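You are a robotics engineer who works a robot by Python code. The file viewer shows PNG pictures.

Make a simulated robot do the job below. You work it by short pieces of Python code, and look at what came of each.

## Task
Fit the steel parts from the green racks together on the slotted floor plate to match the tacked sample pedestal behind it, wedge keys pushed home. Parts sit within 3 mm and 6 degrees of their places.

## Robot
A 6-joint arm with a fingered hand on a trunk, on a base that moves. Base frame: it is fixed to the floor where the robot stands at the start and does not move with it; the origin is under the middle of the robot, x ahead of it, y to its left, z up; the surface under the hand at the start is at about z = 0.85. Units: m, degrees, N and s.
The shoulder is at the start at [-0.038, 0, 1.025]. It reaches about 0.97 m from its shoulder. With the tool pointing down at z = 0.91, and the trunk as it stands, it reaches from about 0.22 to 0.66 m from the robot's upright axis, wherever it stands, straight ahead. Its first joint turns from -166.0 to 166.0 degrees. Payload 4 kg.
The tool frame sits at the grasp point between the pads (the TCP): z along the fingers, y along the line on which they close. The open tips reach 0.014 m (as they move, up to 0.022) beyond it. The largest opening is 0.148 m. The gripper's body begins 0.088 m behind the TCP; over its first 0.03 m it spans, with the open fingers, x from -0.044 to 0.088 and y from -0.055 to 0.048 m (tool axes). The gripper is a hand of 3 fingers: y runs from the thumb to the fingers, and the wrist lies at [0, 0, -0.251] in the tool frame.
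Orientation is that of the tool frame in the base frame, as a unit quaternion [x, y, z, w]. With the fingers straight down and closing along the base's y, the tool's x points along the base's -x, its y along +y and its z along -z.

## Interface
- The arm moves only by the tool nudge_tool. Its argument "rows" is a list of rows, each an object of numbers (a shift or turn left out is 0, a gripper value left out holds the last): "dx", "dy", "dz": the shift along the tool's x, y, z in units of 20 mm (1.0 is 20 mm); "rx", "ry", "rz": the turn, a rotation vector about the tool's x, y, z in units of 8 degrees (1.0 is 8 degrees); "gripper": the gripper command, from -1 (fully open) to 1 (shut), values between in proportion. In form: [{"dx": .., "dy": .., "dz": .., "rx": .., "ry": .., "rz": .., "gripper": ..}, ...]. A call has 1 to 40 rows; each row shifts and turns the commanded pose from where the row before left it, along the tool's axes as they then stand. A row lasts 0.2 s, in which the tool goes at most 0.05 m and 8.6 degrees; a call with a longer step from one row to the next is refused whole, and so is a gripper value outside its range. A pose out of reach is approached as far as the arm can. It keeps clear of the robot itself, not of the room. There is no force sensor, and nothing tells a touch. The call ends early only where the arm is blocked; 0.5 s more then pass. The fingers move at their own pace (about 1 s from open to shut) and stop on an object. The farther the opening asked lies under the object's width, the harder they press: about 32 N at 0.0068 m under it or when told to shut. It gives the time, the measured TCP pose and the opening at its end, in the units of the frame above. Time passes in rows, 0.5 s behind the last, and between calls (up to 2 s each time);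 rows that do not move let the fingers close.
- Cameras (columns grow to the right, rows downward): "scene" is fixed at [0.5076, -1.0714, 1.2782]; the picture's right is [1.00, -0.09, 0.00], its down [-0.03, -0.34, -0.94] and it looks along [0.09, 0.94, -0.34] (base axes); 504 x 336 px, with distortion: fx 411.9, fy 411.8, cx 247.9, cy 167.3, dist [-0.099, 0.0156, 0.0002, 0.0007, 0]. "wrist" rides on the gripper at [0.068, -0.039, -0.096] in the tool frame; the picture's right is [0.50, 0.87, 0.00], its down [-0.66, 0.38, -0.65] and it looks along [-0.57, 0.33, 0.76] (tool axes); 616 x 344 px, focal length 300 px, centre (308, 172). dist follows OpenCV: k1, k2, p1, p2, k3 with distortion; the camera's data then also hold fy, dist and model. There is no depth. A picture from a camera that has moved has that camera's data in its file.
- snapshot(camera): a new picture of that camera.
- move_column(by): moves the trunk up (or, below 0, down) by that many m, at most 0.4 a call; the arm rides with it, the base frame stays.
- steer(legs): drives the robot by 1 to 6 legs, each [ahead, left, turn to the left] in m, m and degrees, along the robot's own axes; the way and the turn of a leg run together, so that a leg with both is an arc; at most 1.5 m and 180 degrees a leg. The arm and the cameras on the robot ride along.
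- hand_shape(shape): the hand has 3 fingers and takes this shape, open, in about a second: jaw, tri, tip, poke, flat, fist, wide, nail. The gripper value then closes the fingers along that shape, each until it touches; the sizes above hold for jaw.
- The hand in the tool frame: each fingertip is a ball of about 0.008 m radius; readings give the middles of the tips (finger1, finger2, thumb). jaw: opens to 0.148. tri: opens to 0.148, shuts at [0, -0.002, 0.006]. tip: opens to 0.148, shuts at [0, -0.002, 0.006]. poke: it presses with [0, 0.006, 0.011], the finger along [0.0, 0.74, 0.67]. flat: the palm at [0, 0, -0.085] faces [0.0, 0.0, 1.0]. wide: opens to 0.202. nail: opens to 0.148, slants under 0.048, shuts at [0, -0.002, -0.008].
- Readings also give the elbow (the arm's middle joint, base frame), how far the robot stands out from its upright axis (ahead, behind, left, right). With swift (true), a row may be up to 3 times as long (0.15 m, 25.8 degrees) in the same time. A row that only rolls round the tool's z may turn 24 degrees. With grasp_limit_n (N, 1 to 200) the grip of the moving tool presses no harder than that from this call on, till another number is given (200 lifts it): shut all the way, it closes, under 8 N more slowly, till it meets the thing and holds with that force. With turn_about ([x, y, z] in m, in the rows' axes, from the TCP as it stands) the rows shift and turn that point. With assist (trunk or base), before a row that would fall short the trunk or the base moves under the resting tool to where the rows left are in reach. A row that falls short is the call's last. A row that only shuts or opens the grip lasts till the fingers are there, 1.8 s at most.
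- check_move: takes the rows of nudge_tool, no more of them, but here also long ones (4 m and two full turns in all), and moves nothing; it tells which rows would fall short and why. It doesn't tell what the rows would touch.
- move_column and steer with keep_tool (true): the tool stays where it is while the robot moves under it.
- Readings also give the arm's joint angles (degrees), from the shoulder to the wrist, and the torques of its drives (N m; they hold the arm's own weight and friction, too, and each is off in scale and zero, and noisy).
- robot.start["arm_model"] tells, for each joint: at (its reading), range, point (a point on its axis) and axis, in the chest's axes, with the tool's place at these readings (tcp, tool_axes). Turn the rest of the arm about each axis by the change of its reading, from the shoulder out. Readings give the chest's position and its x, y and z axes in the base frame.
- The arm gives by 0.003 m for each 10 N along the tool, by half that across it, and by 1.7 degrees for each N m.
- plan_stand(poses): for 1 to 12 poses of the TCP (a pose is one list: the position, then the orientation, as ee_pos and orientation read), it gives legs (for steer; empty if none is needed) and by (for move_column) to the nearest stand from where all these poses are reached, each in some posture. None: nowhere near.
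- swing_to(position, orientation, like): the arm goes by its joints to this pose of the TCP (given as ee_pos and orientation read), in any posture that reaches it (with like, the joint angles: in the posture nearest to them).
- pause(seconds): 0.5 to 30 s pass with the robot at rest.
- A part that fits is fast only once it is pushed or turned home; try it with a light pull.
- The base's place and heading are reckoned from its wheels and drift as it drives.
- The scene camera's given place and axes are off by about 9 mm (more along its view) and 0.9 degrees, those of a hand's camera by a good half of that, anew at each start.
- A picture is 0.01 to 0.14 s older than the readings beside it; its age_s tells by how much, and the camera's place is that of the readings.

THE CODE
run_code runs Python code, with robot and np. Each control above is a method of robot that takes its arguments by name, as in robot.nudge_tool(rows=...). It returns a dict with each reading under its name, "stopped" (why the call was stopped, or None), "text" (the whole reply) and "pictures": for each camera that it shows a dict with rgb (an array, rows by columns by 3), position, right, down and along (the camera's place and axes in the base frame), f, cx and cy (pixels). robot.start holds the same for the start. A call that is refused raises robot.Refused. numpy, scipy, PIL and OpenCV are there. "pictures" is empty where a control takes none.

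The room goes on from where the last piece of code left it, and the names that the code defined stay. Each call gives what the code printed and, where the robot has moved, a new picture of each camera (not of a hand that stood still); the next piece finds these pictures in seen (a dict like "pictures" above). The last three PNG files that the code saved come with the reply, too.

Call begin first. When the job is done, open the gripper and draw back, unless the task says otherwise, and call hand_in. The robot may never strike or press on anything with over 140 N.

Request:
begin()

```text
The code runs in /workdir/runs/start0.
time: 0.0
ee_pos: [0.368, -0.1246, 1.1028]
orientation: [0.0, 1.0, 0.0, 0.0]
gripper_width: 0.148
shape: jaw
fingertips: [[0.0704, 0.0411, 0.0054], [-0.0709, 0.0402, 0.0055], [0.0001, -0.0818, 0.006]]
joint angles: [20.3, -3.9, 0.0, 96.4, 3.8, 77.4, -110.8]
joint torques: [-0.16, -11.62, -1.44, -6.89, 0.15, 0.09, 0.1]
elbow: [0.0443, -0.0032, 1.3938]
trunk travel left (down, up): [-0.175, 0.142]
robot x, y, heading: [0.0007, -0.0005, -0.1]
stands out: [0.45, 0.313, 0.358, 0.26]
chest position: [-0.067, 0.0003, 1.031]
chest axes: [[0.9823, 0.0, -0.1875], [0.0, 1.0, 0.0], [0.1875, 0.0, 0.9823]]
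at 0 s; pictures: scene, wrist
```

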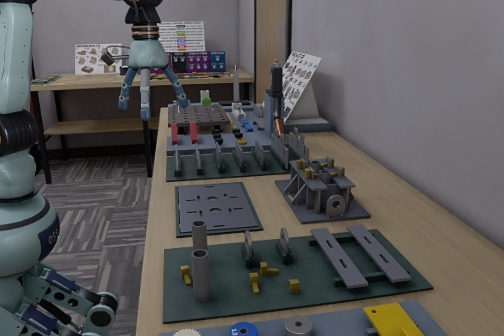

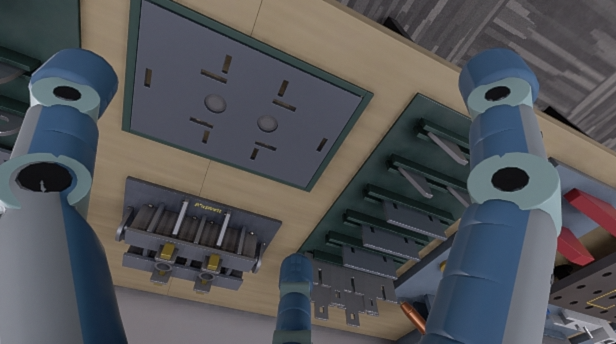

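```python
from PIL import Image
import cv2, json
print({k:v for k,v in robot.start.items() if k not in('pictures','text')})
for c,p in robot.start['pictures'].items():
    print(c,{k:v for k,v in p.items() if k!='rgb'})
def up(rgb,name,s=3,box=None):
    im=Image.fromarray(rgb)
    if box: im=im.crop(box)
    im=im.resize((int(im.width*s),int(im.height*s)),Image.BICUBIC); im.save(name)
up(robot.start['pictures']['scene']['rgb'],'a.png',5,(150,120,450,336))
up(robot.start['pictures']['wrist']['rgb'],'b.png',2.5)
```

```text
{'stopped': None, 'time': 0.0, 'ee_pos': [0.368, -0.1246, 1.1028], 'orientation': [0.0, 1.0, 0.0, 0.0], 'gripper_width': 0.148, 'shape': 'jaw', 'fingertips': [[0.0704, 0.0411, 0.0054], [-0.0709, 0.0402, 0.0055], [0.0001, -0.0818, 0.006]], 'joint angles': [20.3, -3.9, 0.0, 96.4, 3.8, 77.4, -110.8], 'joint torques': [-0.16, -11.62, -1.44, -6.89, 0.15, 0.09, 0.1], 'elbow': [0.0443, -0.0032, 1.3938], 'trunk travel left (down, up)': [-0.175, 0.142], 'robot x, y, heading': [0.0007, -0.0005, -0.1], 'stands out': [0.45, 0.313, 0.358, 0.26], 'chest position': [-0.067, 0.0003, 1.031], 'chest axes': [[0.9823, 0.0, -0.1875], [0.0, 1.0, 0.0], [0.1875, 0.0, 0.9823]], 'arm_model': {'at': [20.29, -3.92, 0.0, 96.39, 3.82, 77.4, -110.79], 'range': [[-164.0, 164.0], [-84.0, 118.0], [0.0, 0.0], [2.0, 147.0], [-164.0, 164.0], [-115.0, 115.0], [-172.0, 172.0]], 'point': [[0.03, 0.0, -0.1675], [0.03, 0.0, 0.0], [0.0228, 0.0027, 0.1121], [0.0416, -0.0043, 0.3761], [0.1467, -0.0432, 0.4093], [0.367, -0.1246, 0.3992], [0.3801, -0.1246, 0.3305]], 'axis': [[0.0, 0.0, -1.0], [0.3468, 0.938, 0.0], [0.0, 0.0, 0.0], [0.3468, 0.938, 0.0], [0.9371, -0.3464, -0.0431], [0.3487, 0.9349, 0.0665], [0.1876, -0.0001, -0.9822]], 'slides': [False, False, False, False, False, False, False], 'tcp':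 [0.414, -0.1246, 0.153], 'tool_axes': [[-0.9822, 0.0, -0.1876], [0.0, 1.0, -0.0001], [0.1876, -0.0001, -0.9822]]}}
scene {'position': array([ 0.5076, -1.0714,  1.2782]), 'right': array([ 0.9956, -0.0938,  0.    ]), 'down': array([-0.0317, -0.3361, -0.9413]), 'along': array([ 0.0883,  0.9371, -0.3376]), 'f': 411.9, 'cx': 247.9, 'cy': 167.3, 'fy': 411.8, 'dist': array([-0.099 ,  0.0156,  0.0002,  0.0007,  0.    ]), 'model': 'radial', 'age_s': 0.098}
wrist {'position': array([ 0.2982, -0.1626,  1.1993]), 'right': array([-4.998e-01,  8.661e-01, -4.000e-04]), 'down': array([0.6542, 0.3778, 0.6553]), 'along': array([ 0.5678,  0.3273, -0.7554]), 'f': 300.0, 'cx': 308.0, 'cy': 172.0, 'age_s': 0.099}
at 0 s; pictures: a.png, b.png
```

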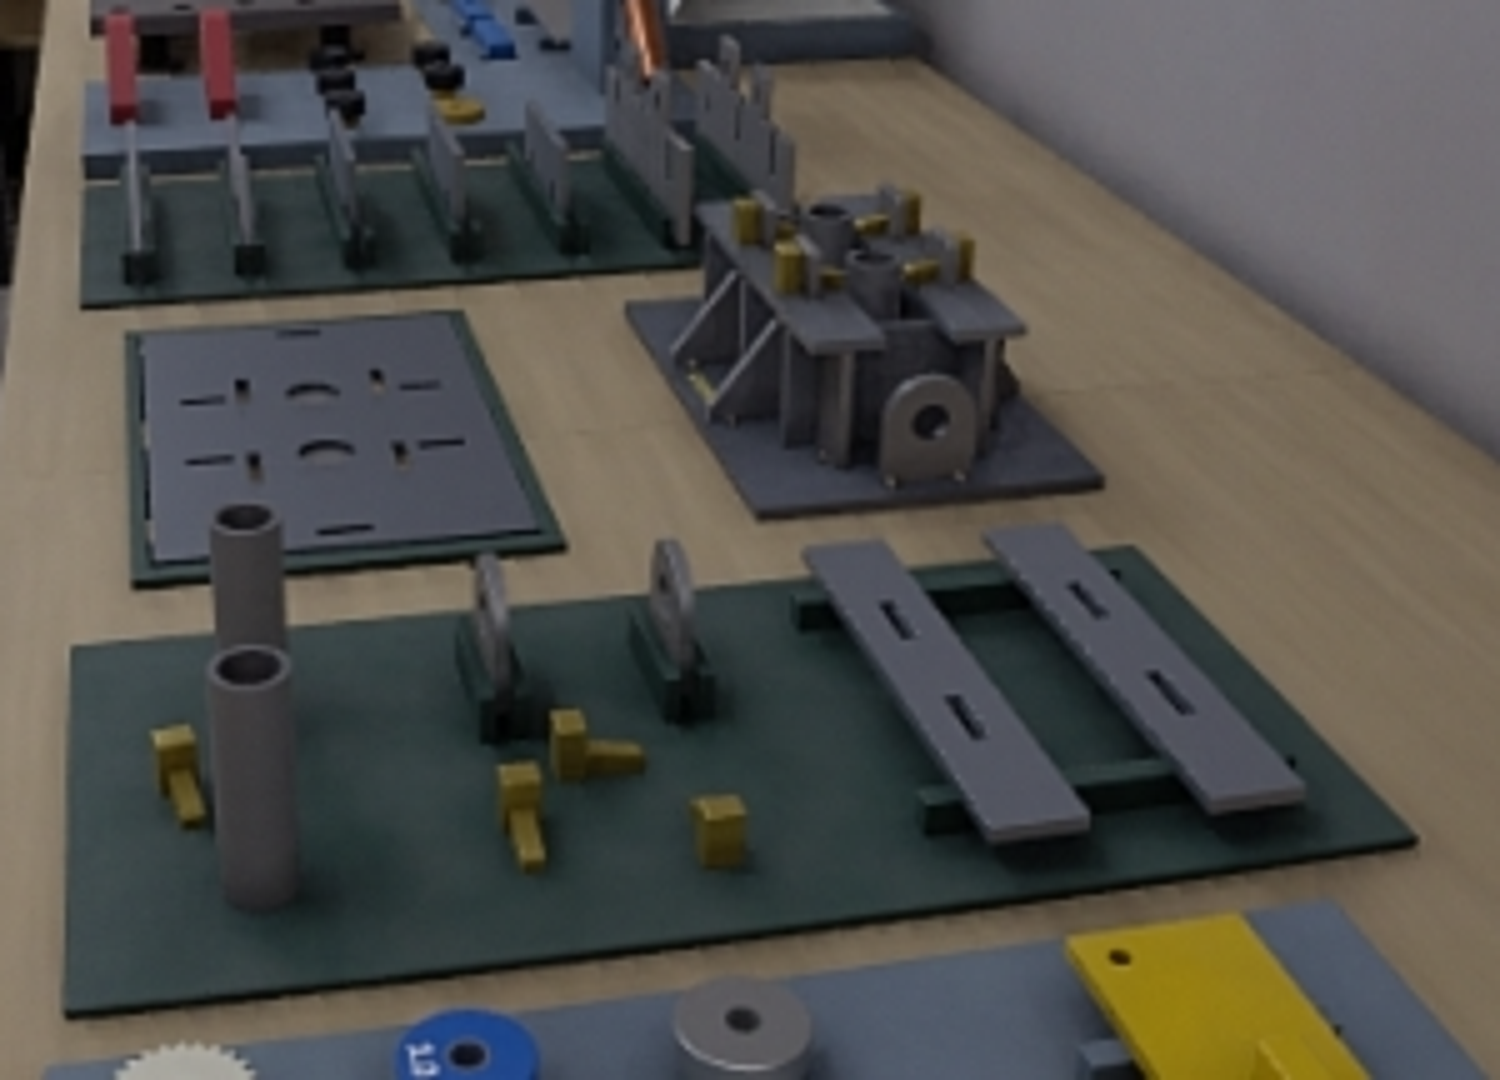

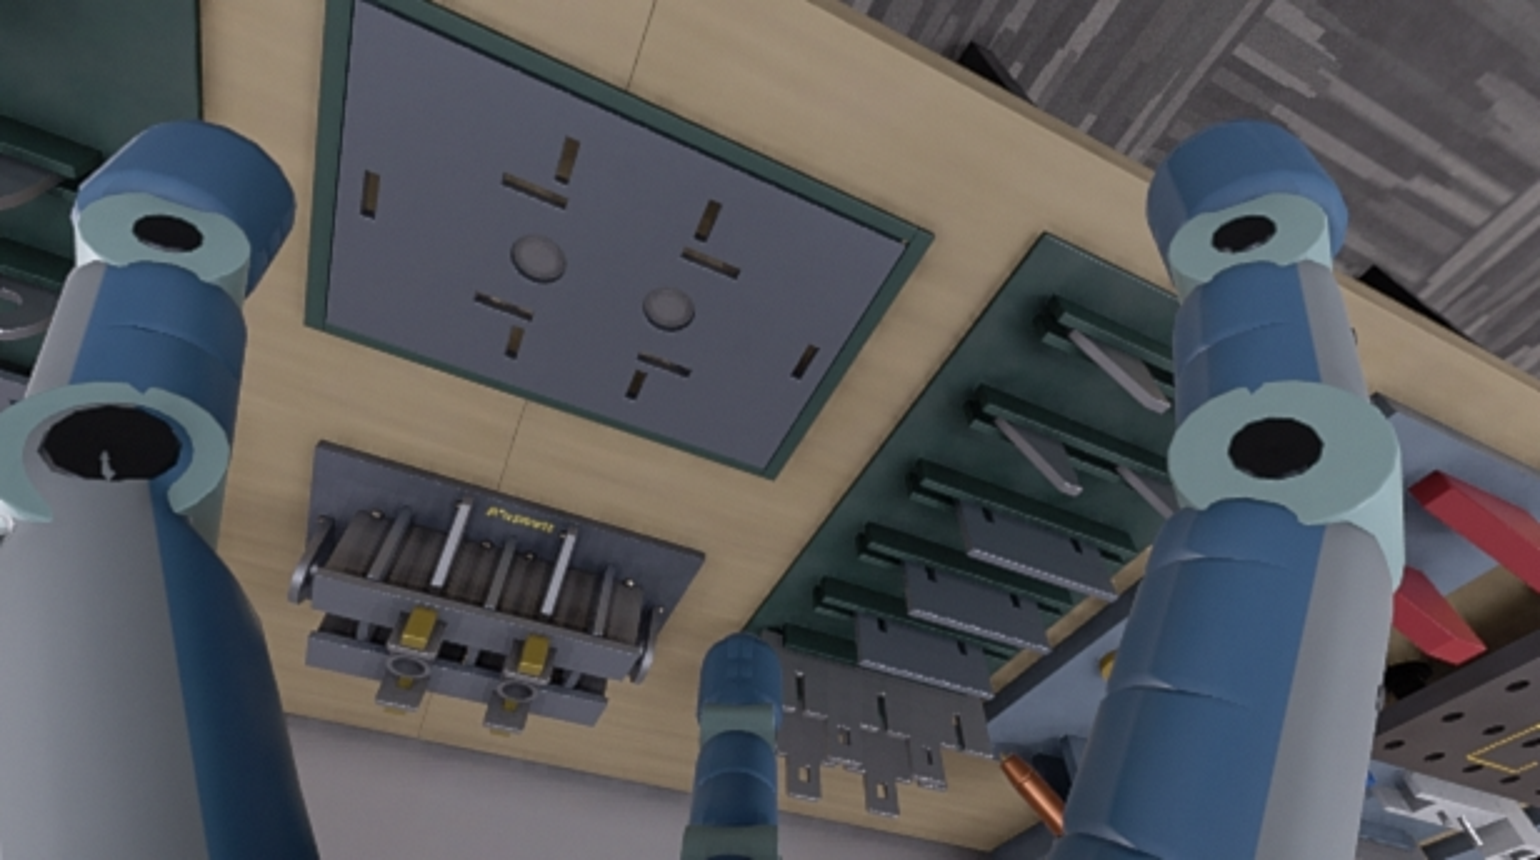

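```python
import time, pickle, os
lib = r'''
import numpy as np, cv2, pickle, time
from PIL import Image, ImageDraw
from scipy.spatial.transform import Rotation as Rot, Slerp
np.set_printoptions(precision=4,suppress=True,linewidth=160)
A=np.array
def up(rgb,name,s=3,box=None,rot=False):
    im=Image.fromarray(rgb)
    if box: im=im.crop(box)
    if rot: im=im.rotate(180)
    im=im.resize((int(im.width*s),int(im.height*s)),Image.BICUBIC); im.save(name)
def pose(r): return A(r['ee_pos']),Rot.from_quat(r['orientation'])
RD=Rot.from_quat([0,1,0,0])
def Rz(d): return Rot.from_euler('z',d,degrees=True)
def Rx(d): return Rot.from_euler('x',d,degrees=True)
def Ry(d): return Rot.from_euler('y',d,degrees=True)
def mkrows(p0,R0,p1,R1,step=0.03,astep=7.5,grip=None,n=None):
    p0=A(p0,float);p1=A(p1,float)
    rv=(R0.inv()*R1).as_rotvec()
    if n is None: n=max(1,int(np.ceil(np.linalg.norm(p1-p0)/step-1e-9)),int(np.ceil(np.degrees(np.linalg.norm(rv))/astep-1e-9)))
    rows=[];R=R0
    for i in range(n):
        d=R.inv().apply((p1-p0)/n)/0.02; w=np.degrees(rv/n)/8
        row=dict(dx=float(d[0]),dy=float(d[1]),dz=float(d[2]),rx=float(w[0]),ry=float(w[1]),rz=float(w[2]))
        if grip is not None: row['gripper']=grip
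        rows.append(row); R=R*Rot.from_rotvec(rv/n)
    return rows
'''
open('lib.py','w').write(lib); exec(lib)
S=dict(last=robot.start)
S['cp'],S['cR']=pose(robot.start)
DB=[]
def brief(r):
    p,R=pose(r)
    e=np.degrees((R*S['cR'].inv()).as_rotvec())
    print('t',r['time'],'p',p,'err mm',np.round((p-S['cp'])*1e3,1),'erot',np.round(e,2),'w',r['gripper_width'],'stop',r['stopped'])
r=robot.check_move(rows=mkrows(S['cp'],S['cR'],[0.55,-0.2,1.1],RD,n=1))
print(r)
r=robot.snapshot(camera='wrist'); print(r.keys()); print(r['text'])
```

```text
{'stopped': None, 'text': 'every row is in reach\nfingertips at the last pose, as now bent (base frame): [[0.479, -0.159, 1.094], [0.621, -0.159, 1.094], [0.55, -0.282, 1.094]]', 'every row is in reach': '', 'fingertips at the last pose, as now bent (base frame)': [[0.479, -0.159, 1.094], [0.621, -0.159, 1.094], [0.55, -0.282, 1.094]], 'pictures': {}}
dict_keys(['stopped', 'text', 'taken', 'pictures'])
taken
at 0 s; pictures: scene, wrist
```

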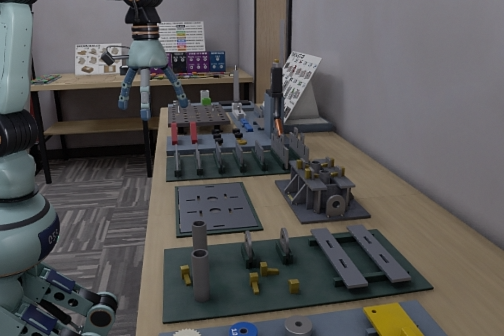

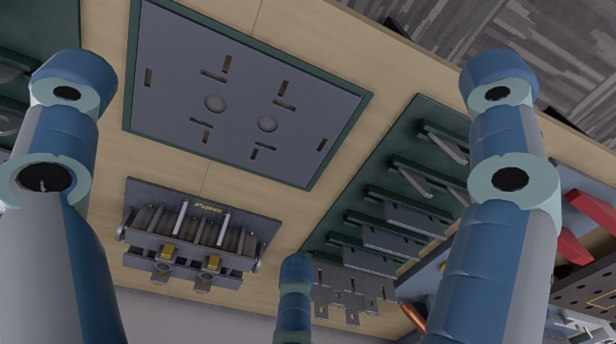

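```python
lib2=r'''
def nudge(rows,quiet=False,**kw):
    out=None
    for i in range(0,len(rows),40):
        out=robot.nudge_tool(rows=rows[i:i+40],**kw)
        S['last']=out
        if out['stopped']: break
    return out
def go(p=None,R=None,step=0.03,astep=7.5,grip=None,n=None,quiet=False,**kw):
    p=S['cp'].copy() if p is None else A(p,float); R=S['cR'] if R is None else R
    rows=mkrows(S['cp'],S['cR'],p,R,step,astep,grip,n)
    r=nudge(rows,**kw)
    S['cp'],S['cR']=p,R
    if not quiet or r['stopped']: brief(r)
    if r['stopped']:
        print(r['text'][:600]); S['cp'],S['cR']=pose(r)
    return r
def rel(d,**kw): return go(S['cp']+A(d,float),**kw)
def snap(tag='',cam='wrist'):
    r=robot.snapshot(camera=cam); pic=dict(r['pictures'][cam])
    pic['tp'],pic['tR']=pose(S['last']); pic['tag']=tag; pic['cam']=cam; pic['state']={k:v for k,v in S['last'].items() if k not in('pictures','text')}
    DB.append(pic); pic['id']=len(DB)-1
    return pic
def camRt(pic):
    Rc=np.stack([pic['right'],pic['down'],pic['along']],1)
    u,_,vt=np.linalg.svd(Rc); Rc=u@vt; t=A(pic['position'],float)
    key=pic.get('cam','wrist' if pic['f']==300 else 'scene')
    if key in CAL:
        c=CAL[key]; t=t+Rc@c[:3]; Rc=Rc@Rot.from_rotvec(c[3:6]).as_matrix()
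    return Rc,t
def proj(pic,P):
    Rc,t=camRt(pic); P=A(P,float); q=(P-t)@Rc
    x=q[...,0]/q[...,2]; y=q[...,1]/q[...,2]
    if 'dist' in pic:
        k1,k2,p1,p2,k3=pic['dist']; r2=x*x+y*y; f=1+k1*r2+k2*r2*r2
        x,y=x*f+2*p1*x*y+p2*(r2+2*x*x),y*f+p1*(r2+2*y*y)+2*p2*x*y
    u=pic['f']*x+pic['cx']+PO; v=pic.get('fy',pic['f'])*y+pic['cy']+PO
    u=np.where(q[...,2]>0.005,u,-1e4)
    return np.stack([u,v],-1)
PO=-0.5
def ray(pic,uv):
    Rc,t=camRt(pic); uv=A(uv,float)-PO
    x=(uv[...,0]-pic['cx'])/pic['f']; y=(uv[...,1]-pic['cy'])/pic.get('fy',pic['f'])
    if 'dist' in pic:
        k1,k2,p1,p2,k3=pic['dist']; x0,y0=x,y
        for i in range(10):
            r2=x*x+y*y; f=1+k1*r2+k2*r2*r2
            x,y=(x0-(2*p1*x*y+p2*(r2+2*x*x)))/f,(y0-(p1*(r2+2*y*y)+2*p2*x*y))/f
    d=np.stack([x,y,np.ones_like(x)],-1)@Rc.T
    return t,d/np.linalg.norm(d,axis=-1,keepdims=True)
def bp(pic,uv,z,ax=2):
    t,d=ray(pic,uv); s=(z-t[ax])/d[...,ax]
    return t+d*s[...,None]
def tri(obs):
    M=np.zeros((3,3));b=np.zeros(3)
    for pic,uv in obs:
        t,d=ray(pic,uv); Q=np.eye(3)-np.outer(d,d); M+=Q;b+=Q@t
    X=np.linalg.solve(M,b)
    return X,[np.round(proj(pic,X)-A(uv),1) for pic,uv in obs]
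def plane_img(pic,O,U,V,ur,vr,res):
    us=np.arange(ur[0],ur[1],res*np.sign(ur[1]-ur[0])); vs=np.arange(vr[0],vr[1],res*np.sign(vr[1]-vr[0]))
    P=A(O,float)+us[None,:,None]*A(U,float)+vs[:,None,None]*A(V,float)
    uv=proj(pic,P).astype(np.float32)
    return cv2.remap(pic['rgb'],uv[...,0],uv[...,1],cv2.INTER_CUBIC),us,vs
def annot(img,us,vs,grid,gain=1.0,lines=True):
    img=np.clip(img.astype(float)*gain,0,255).astype(np.uint8)
    im=Image.fromarray(img).convert('RGBA'); ov=Image.new('RGBA',im.size); d=ImageDraw.Draw(ov)
    for ax,cs in enumerate((us,vs)):
        for k in range(int(np.ceil(cs.min()/grid)),int(np.floor(cs.max()/grid))+1):
            i=(k*grid-cs[0])/(cs[1]-cs[0])
            if ax==0: d.line([(i,0),(i,im.height if lines else 14)],fill=(255,255,0,60 if lines else 255)); d.text((i+2,2),'%g'%round(k*grid*1000,1),fill=(255,255,0,255))
            else: d.line([(0,i),(im.width if lines else 14,i)],fill=(255,255,0,60 if lines else 255)); d.text((2,i+2),'%g'%round(k*grid*1000,1),fill=(255,255,0,255))
    return Image.alpha_composite(im,ov).convert('RGB')
def ortho(pic,z,xr,yr,res=0.0005,grid=0.02,name=None,gain=1.3,lines=True):
    # picture: right = -y, up = +x
    img,us,vs=plane_img(pic,[0,0,z],[0,1,0],[1,0,0],(yr[1],yr[0]),(xr[1],xr[0]),res)
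    im=annot(img,us,vs,grid,gain,lines)
    if name: im.save(name)
    return im
def show(pic,name,s=2.5,box=None,gain=1.3,grid=20):
    box=box or (0,0,pic['rgb'].shape[1],pic['rgb'].shape[0])
    us=np.arange(box[0],box[2],1/s); vs=np.arange(box[1],box[3],1/s)
    U,V=np.meshgrid(us,vs)
    img=cv2.remap(pic['rgb'],U.astype(np.float32),V.astype(np.float32),cv2.INTER_CUBIC)
    im=annot(img,us/1000,vs/1000,grid/1000,gain,False)
    if name: im.save(name)
    return im
def cat(ims,name,vert=False):
    W=max(i.width for i in ims) if vert else sum(i.width+4 for i in ims); H=sum(i.height+4 for i in ims) if vert else max(i.height for i in ims)
    o=Image.new('RGB',(W,H)); k=0
    for i in ims:
        o.paste(i,(0,k) if vert else (k,0)); k+=(i.height if vert else i.width)+4
    if name: o.save(name)
    return o
'''
CAL={}
open('lib2.py','w').write(lib2); exec(lib2)
p0=snap('start'); s0=snap('start','scene')
ortho(p0,0.85,(0.25,0.85),(-0.45,0.35),0.0006,0.05,'a.png')
ortho(s0,0.85,(0.25,0.85),(-0.65,0.35),0.0007,0.05,'b.png')
```

```text
at 0 s; pictures: a.png, b.png
```

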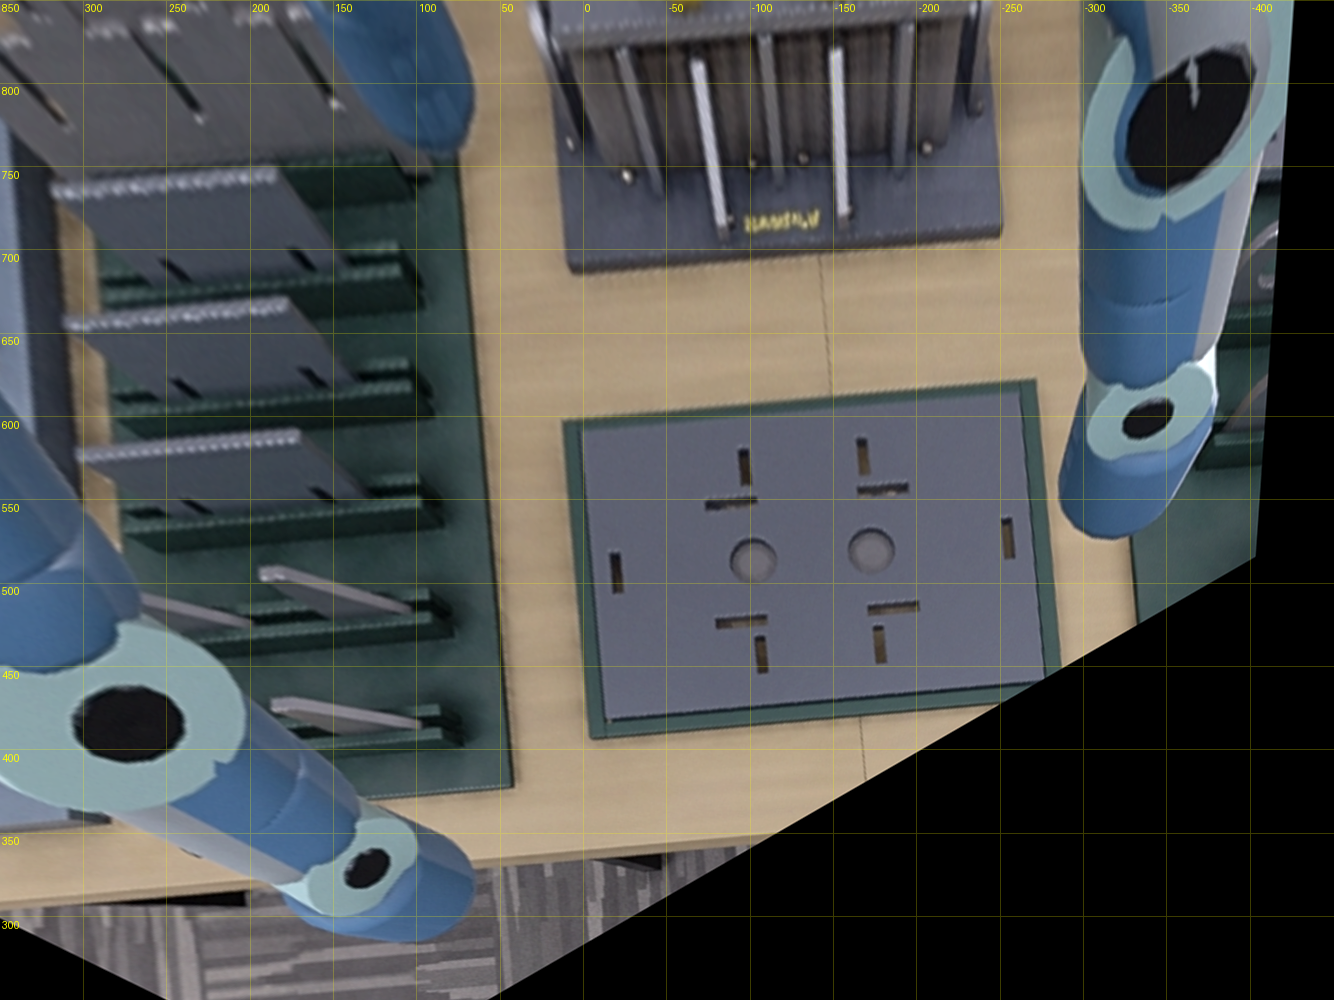

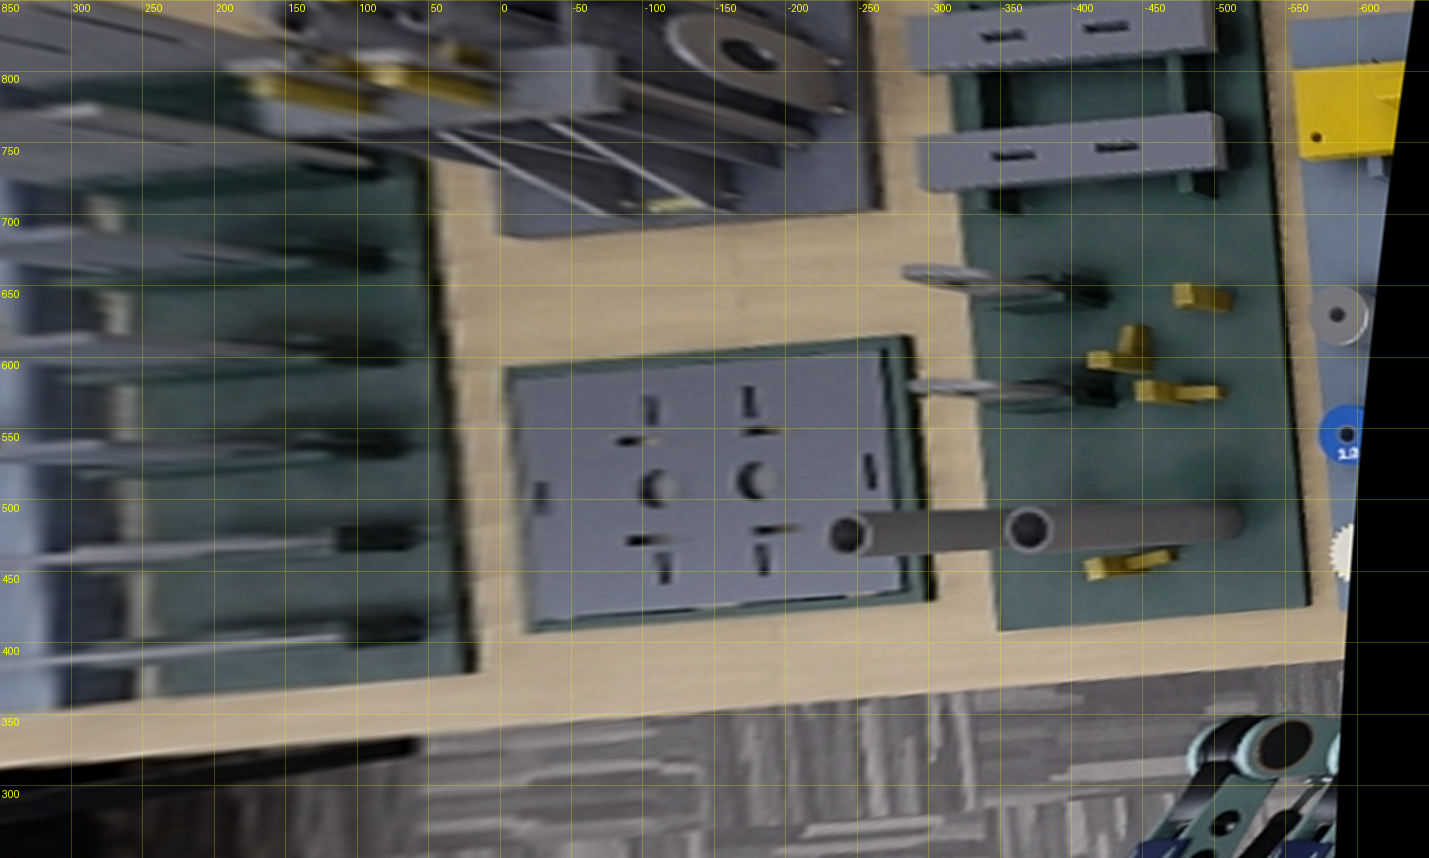

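```python
def grip(g,wait=1,quiet=False,**kw):
    r=nudge([dict(gripper=float(g))]+[dict(dx=0)]*wait,**kw)
    if not quiet: print('g',g,'w',r['gripper_width'],'tips',r['fingertips'],r['stopped'])
    return r
def shape(s):
    r=robot.hand_shape(shape=s); S['last']=r; print(s,r['gripper_width'],r['fingertips']); return r
ims=[];ims2=[]
for g in (0,0.5,0.75,1):
    grip(g); ims.append(show(snap(),None,1.2)); ims2.append(show(snap('','scene'),None,3,(100,20,200,140)))
shape('nail')
for g in (0,0.5,0.75,1):
    grip(g); ims.append(show(snap(),None,1.2)); ims2.append(show(snap('','scene'),None,3,(100,20,200,140)))
cat([cat(ims[i:i+2],None) for i in range(0,8,2)],'a.png',True)
cat([cat(ims2[:4],None),cat(ims2[4:],None)],'b.png',True)
shape('tip'); grip(0.5)
shape('tri'); grip(0.5)
shape('flat');shape('fist');shape('poke');shape('wide')
```

```text
g 0 w 0.073 tips [[0.0378, 0.0213, 0.0065], [-0.0382, 0.0216, 0.0065], [-0.0006, -0.0453, 0.0068]] None
g 0.5 w 0.037 tips [[0.0215, 0.0134, 0.0055], [-0.0216, 0.0129, 0.0061], [-0.0011, -0.0261, 0.0061]] None
g 0.75 w 0.0184 tips [[0.0143, 0.0082, 0.006], [-0.0142, 0.0085, 0.0049], [-0.0003, -0.0158, 0.0061]] None
g 1 w 0.0001 tips [[0.0052, 0.0037, 0.0052], [-0.0058, 0.0031, 0.0061], [-0.0002, -0.0052, 0.0051]] None
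nail 0.1386 [[0.0632, 0.0354, 0.0098], [-0.0627, 0.0361, 0.0101], [0.0005, -0.0756, 0.0077]]
g 0 w 0.0736 tips [[0.0392, 0.0222, 0.0056], [-0.0385, 0.0219, 0.0065], [0.0002, -0.0454, 0.0058]] None
g 0.5 w 0.035 tips [[0.0222, 0.013, -0.0077], [-0.0221, 0.0123, -0.0078], [-0.0002, -0.0272, -0.0078]] None
g 0.75 w 0.0174 tips [[0.0154, 0.0075, -0.009], [-0.0152, 0.0078, -0.0089], [-0.0004, -0.017, -0.0086]] None
g 1 w 0.0 tips [[0.0049, 0.0037, -0.0084], [-0.0048, 0.0043, -0.0086], [0.0, -0.0039, -0.0078]] None
tip 0.1434 [[0.0649, 0.038, 0.0085], [-0.065, 0.0387, 0.0084], [-0.0002, -0.077, 0.0072]]
g 0.5 w 0.0373 tips [[0.0228, 0.0131, 0.0057], [-0.0231, 0.0131, 0.0057], [-0.0004, -0.0275, 0.006]] None
tri 0.139 [[0.07, 0.0391, 0.0072], [-0.0694, 0.0393, 0.0068], [0.0003, -0.0816, 0.0052]]
g 0.5 w 0.0365 tips [[0.0212, 0.0119, 0.0061], [-0.0219, 0.0128, 0.0051], [-0.0003, -0.0258, 0.0067]] None
flat 0.1421 [[0.0144, 0.0132, 0.0155], [-0.017, 0.0088, 0.0151], [-0.0003, 0.0302, -0.0081]]
fist 0.0001 [[-0.0163, -0.0098, -0.0201], [0.0149, -0.0195, -0.0417], [-0.0001, 0.0373, -0.0388]]
poke 0.0001 [[0.0146, 0.0093, -0.0302], [-0.016, 0.0082, -0.0311], [0.0004, 0.0022, 0.0053]]
wide 0.1958 [[0.0915, 0.0532, -0.0093], [-0.0911, 0.0532, -0.0081], [-0.0002, -0.1055, -0.0121]]
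at 25 s; pictures: scene, wrist, a.png, b.png
```

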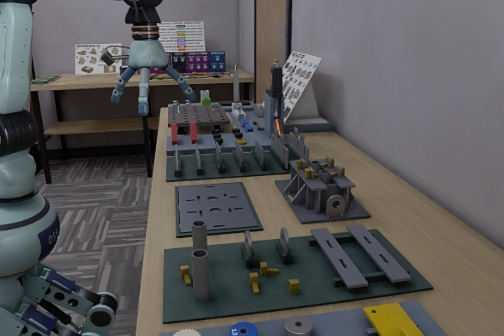

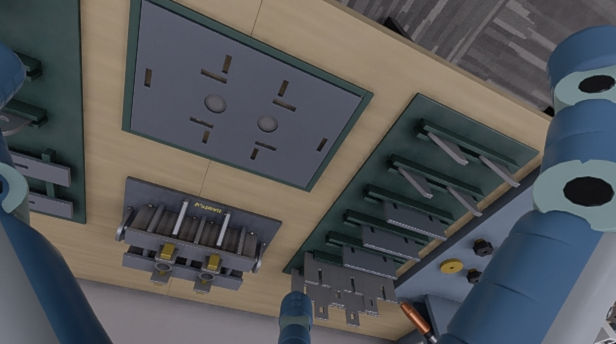

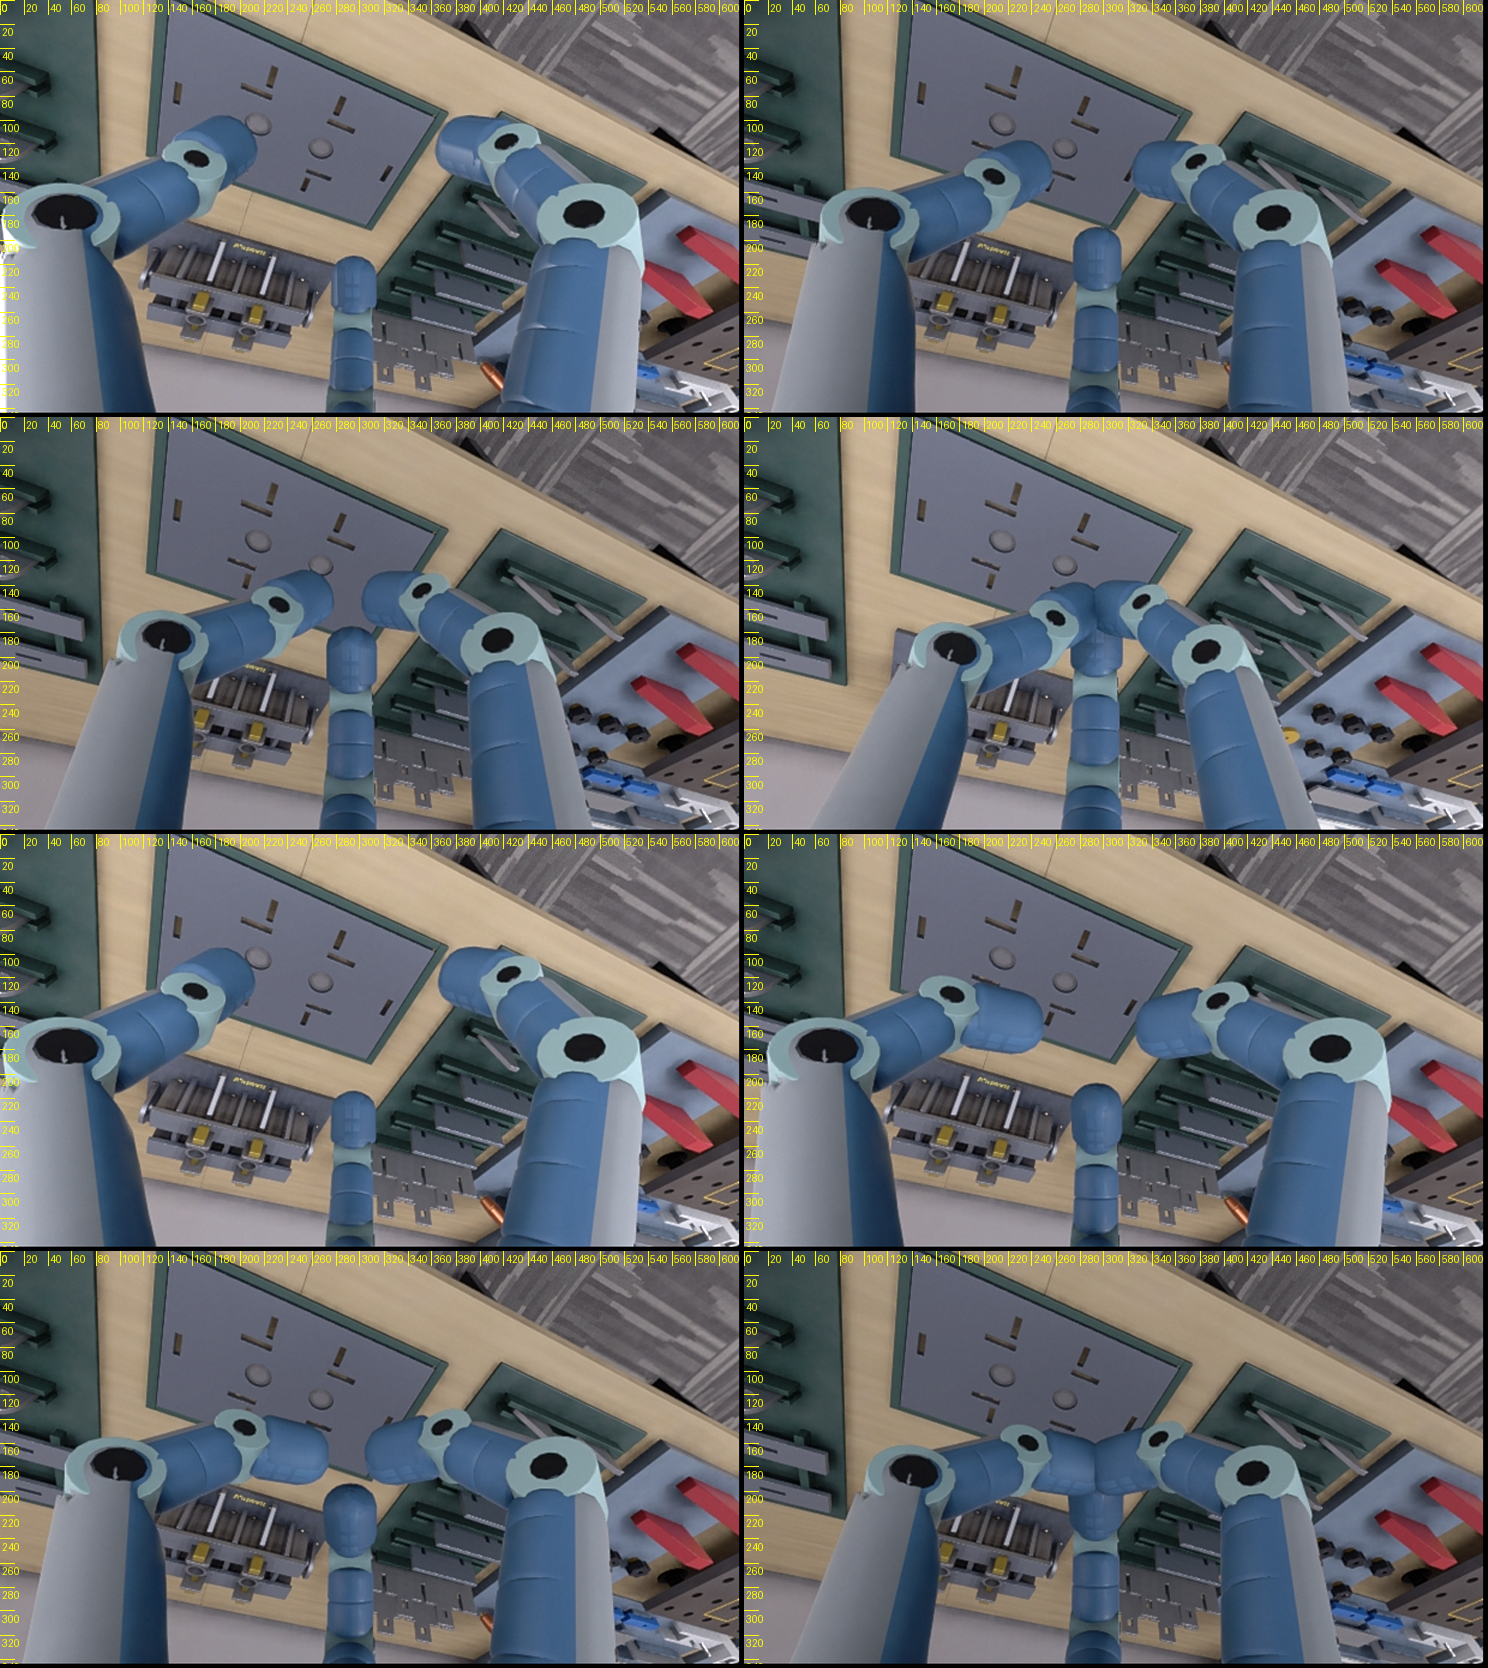

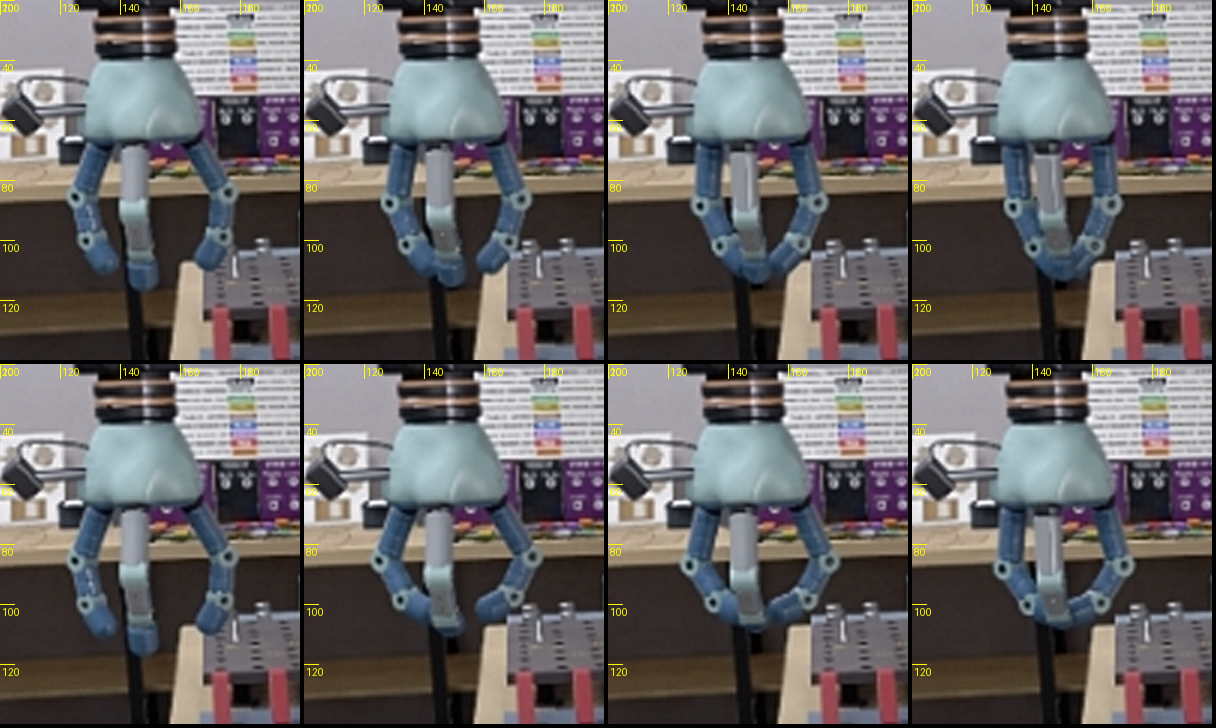

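```python
CAMP=A([0.068,-0.039,-0.096])
def Rd(yaw): return Rz(yaw)*RD
def yawof(R):
    m=(R*RD.inv()).as_matrix(); return np.degrees(np.arctan2(m[1,0],m[0,0]))
def chk(p,R):
    r=robot.check_move(rows=mkrows(S['cp'],S['cR'],p,R,0.15,25)); return r['text']
def safego(p,R,**kw):
    t=chk(p,R)
    if not t.startswith('every row is in reach'):
        print('NOT REACHABLE',np.round(p,3),t[:500]); return None
    return go(p,R,**kw)
C0=A([0.515,-0.14,0.856])
ims=[];cal_ids=[]
for yaw,z in ((30,1.0),(-15,1.02),(-60,0.99),(-105,1.02),(-150,0.99),(-195,1.02),(-240,0.99)):
    R=Rd(yaw); d=R.apply([-0.866,0.5,0])
    p=C0-d*0.06; p[2]=z
    r=safego(p,R)
    if r is None: continue
    print(r['joint angles'],r['chest position'])
    pic=snap('cal'); cal_ids.append(pic['id']); ims.append(show(pic,None,1.2))
cat([cat(ims[i:i+2],None) for i in range(0,len(ims),2)],'a.png',True)
```

```text
t 27.2 p [ 0.487  -0.1922  1.0021] err mm [ 2.  -0.2  2.1] erot [ 0.22  0.06 -0.09] w 0.1999 stop None
[22.1, 20.0, 0.0, 78.9, 4.4, 71.3, -143.1] [-0.067, 0.0003, 1.031]
t 28.8 p [ 0.4557 -0.1557  1.0199] err mm [-1.3 -0.2 -0.1] erot [-0.33  0.16 -0.06] w 0.1999 stop None
[19.3, 12.7, 0.0, 87.2, 3.5, 69.9, -95.2] [-0.067, 0.0004, 1.031]
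t 30.3 p [ 0.4612 -0.11    0.9895] err mm [-1.8  0.  -0.5] erot [-0.31 -0.08 -0.26] w 0.1999 stop None
[13.6, 12.7, 0.0, 92.2, 2.5, 64.4, -44.2] [-0.067, 0.0003, 1.031]
t 32.0 p [ 0.4985 -0.0805  1.02  ] err mm [-1.   1.5  0. ] erot [ 0.09  0.07 -0.11] w 0.1999 stop None
[9.6, 16.2, 0.0, 81.2, 2.0, 72.0, 5.2] [-0.0669, 0.0003, 1.031]
t 33.6 p [ 0.5439 -0.0882  0.9904] err mm [-1.1 -0.2  0.4] erot [ 0.14 -0.08  0.02] w 0.1999 stop None
[9.4, 24.8, 0.0, 72.0, 1.9, 72.5, 50.3] [-0.0666, 0.0002, 1.031]
t 35.2 p [ 0.5718 -0.1258  1.0193] err mm [-1.2 -1.3 -0.7] erot [ 0.11 -0.01 -0.06] w 0.1999 stop None
[12.8, 30.7, 0.0, 56.8, 2.6, 81.9, 92.0] [-0.067, 0.0003, 1.031]
t 36.9 p [ 0.5656 -0.1682  0.9897] err mm [-1.4  1.8 -0.3] erot [-0.16 -0.04 -0.1 ] w 0.1999 stop None
[17.1, 32.2, 0.0, 59.5, 3.2, 78.0, 132.6] [-0.0669, 0.0003, 1.031]
at 37 s; pictures: scene, wrist, a.png
```

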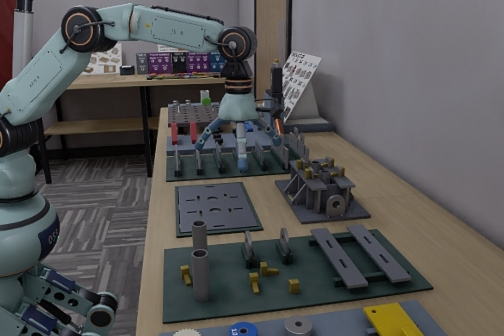

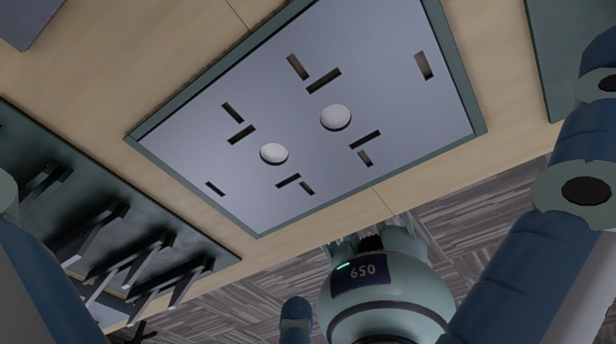

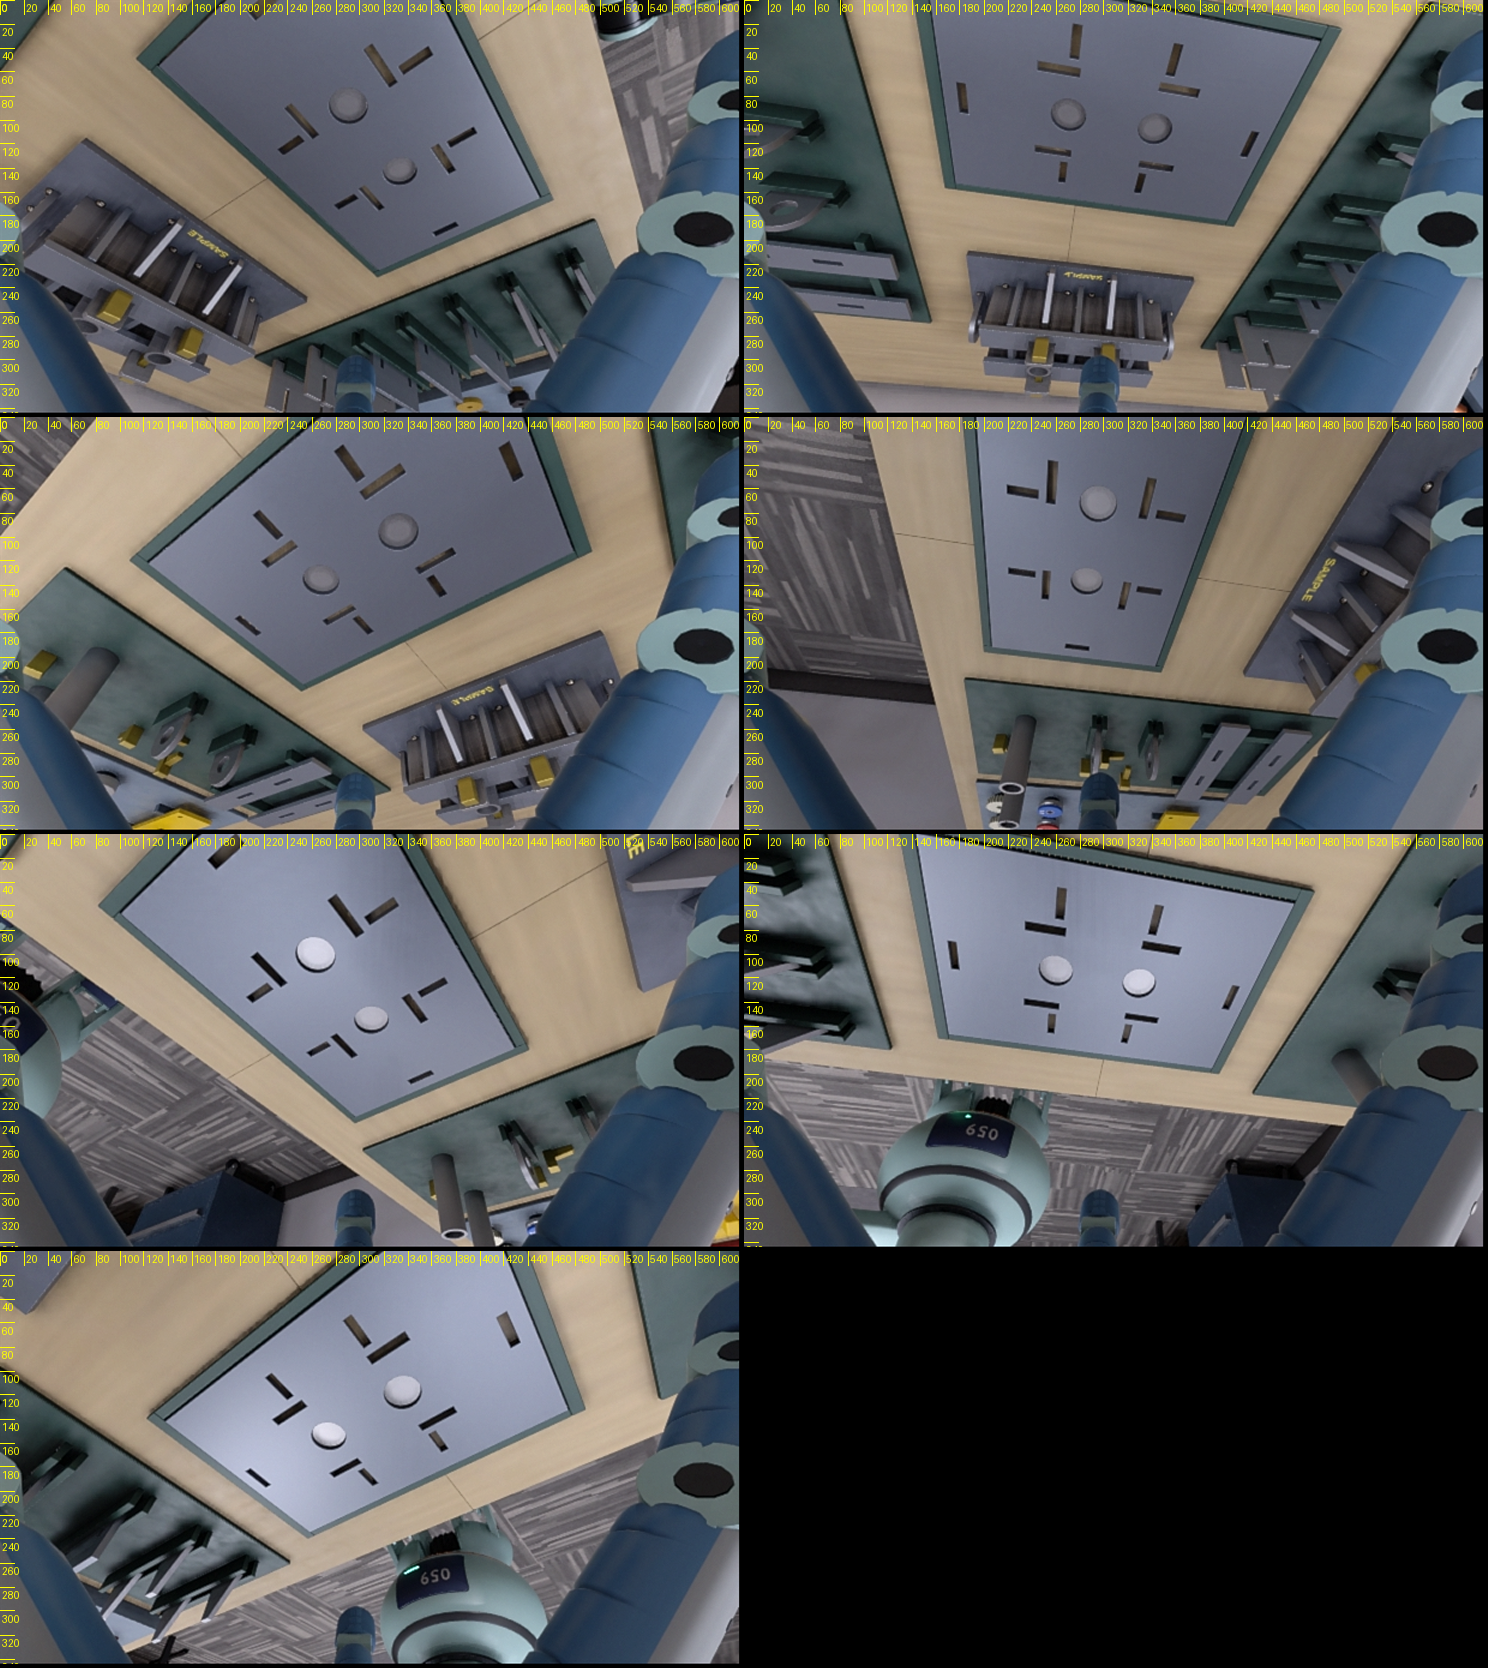

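```python
ims=[]
for yaw,z,off in ((-240,0.915,0.0),(-180,0.92,-0.01),(-120,0.915,0.0),(-60,0.92,-0.02),(0,0.915,-0.01),(0,1.08,0.08)):
    R=Rd(yaw); d=R.apply([-0.866,0.5,0])
    p=C0-d*off; p[2]=z
    r=safego(p,R)
    if r is None: continue
    pic=snap('cal'); cal_ids.append(pic['id']); ims.append(show(pic,None,1.2))
cat([cat(ims[i:i+2],None) for i in range(0,len(ims),2)],'a.png',True)
ortho(DB[cal_ids[-2]],0.856,(0.42,0.62),(-0.28,0.01),0.0002,0.02,'b.png',lines=False)
```

```text
t 38.0 p [ 0.5136 -0.1414  0.9162] err mm [-1.4 -1.4  1.2] erot [-0.06 -0.1   0.1 ] w 0.1999 stop None
t 40.1 p [ 0.5061 -0.1452  0.9206] err mm [-0.2 -0.2  0.6] erot [-0.11  0.11 -0.  ] w 0.1999 stop None
t 42.1 p [ 0.5154 -0.1396  0.9148] err mm [ 0.4  0.4 -0.2] erot [-0.26 -0.02  0.16] w 0.1999 stop None
t 44.2 p [ 0.5315 -0.1501  0.9219] err mm [-0.8 -0.1  1.9] erot [ 0.  0. -0.] w 0.1999 stop None
t 46.1 p [ 0.5234 -0.1361  0.9154] err mm [-0.3 -1.1  0.4] erot [0.   0.   0.23] w 0.1999 stop None
t 47.9 p [ 0.445  -0.1803  1.0798] err mm [-0.7 -0.3 -0.2] erot [ 0.11 -0.11  0.  ] w 0.1999 stop None
at 48 s; pictures: scene, wrist, a.png, b.png
```

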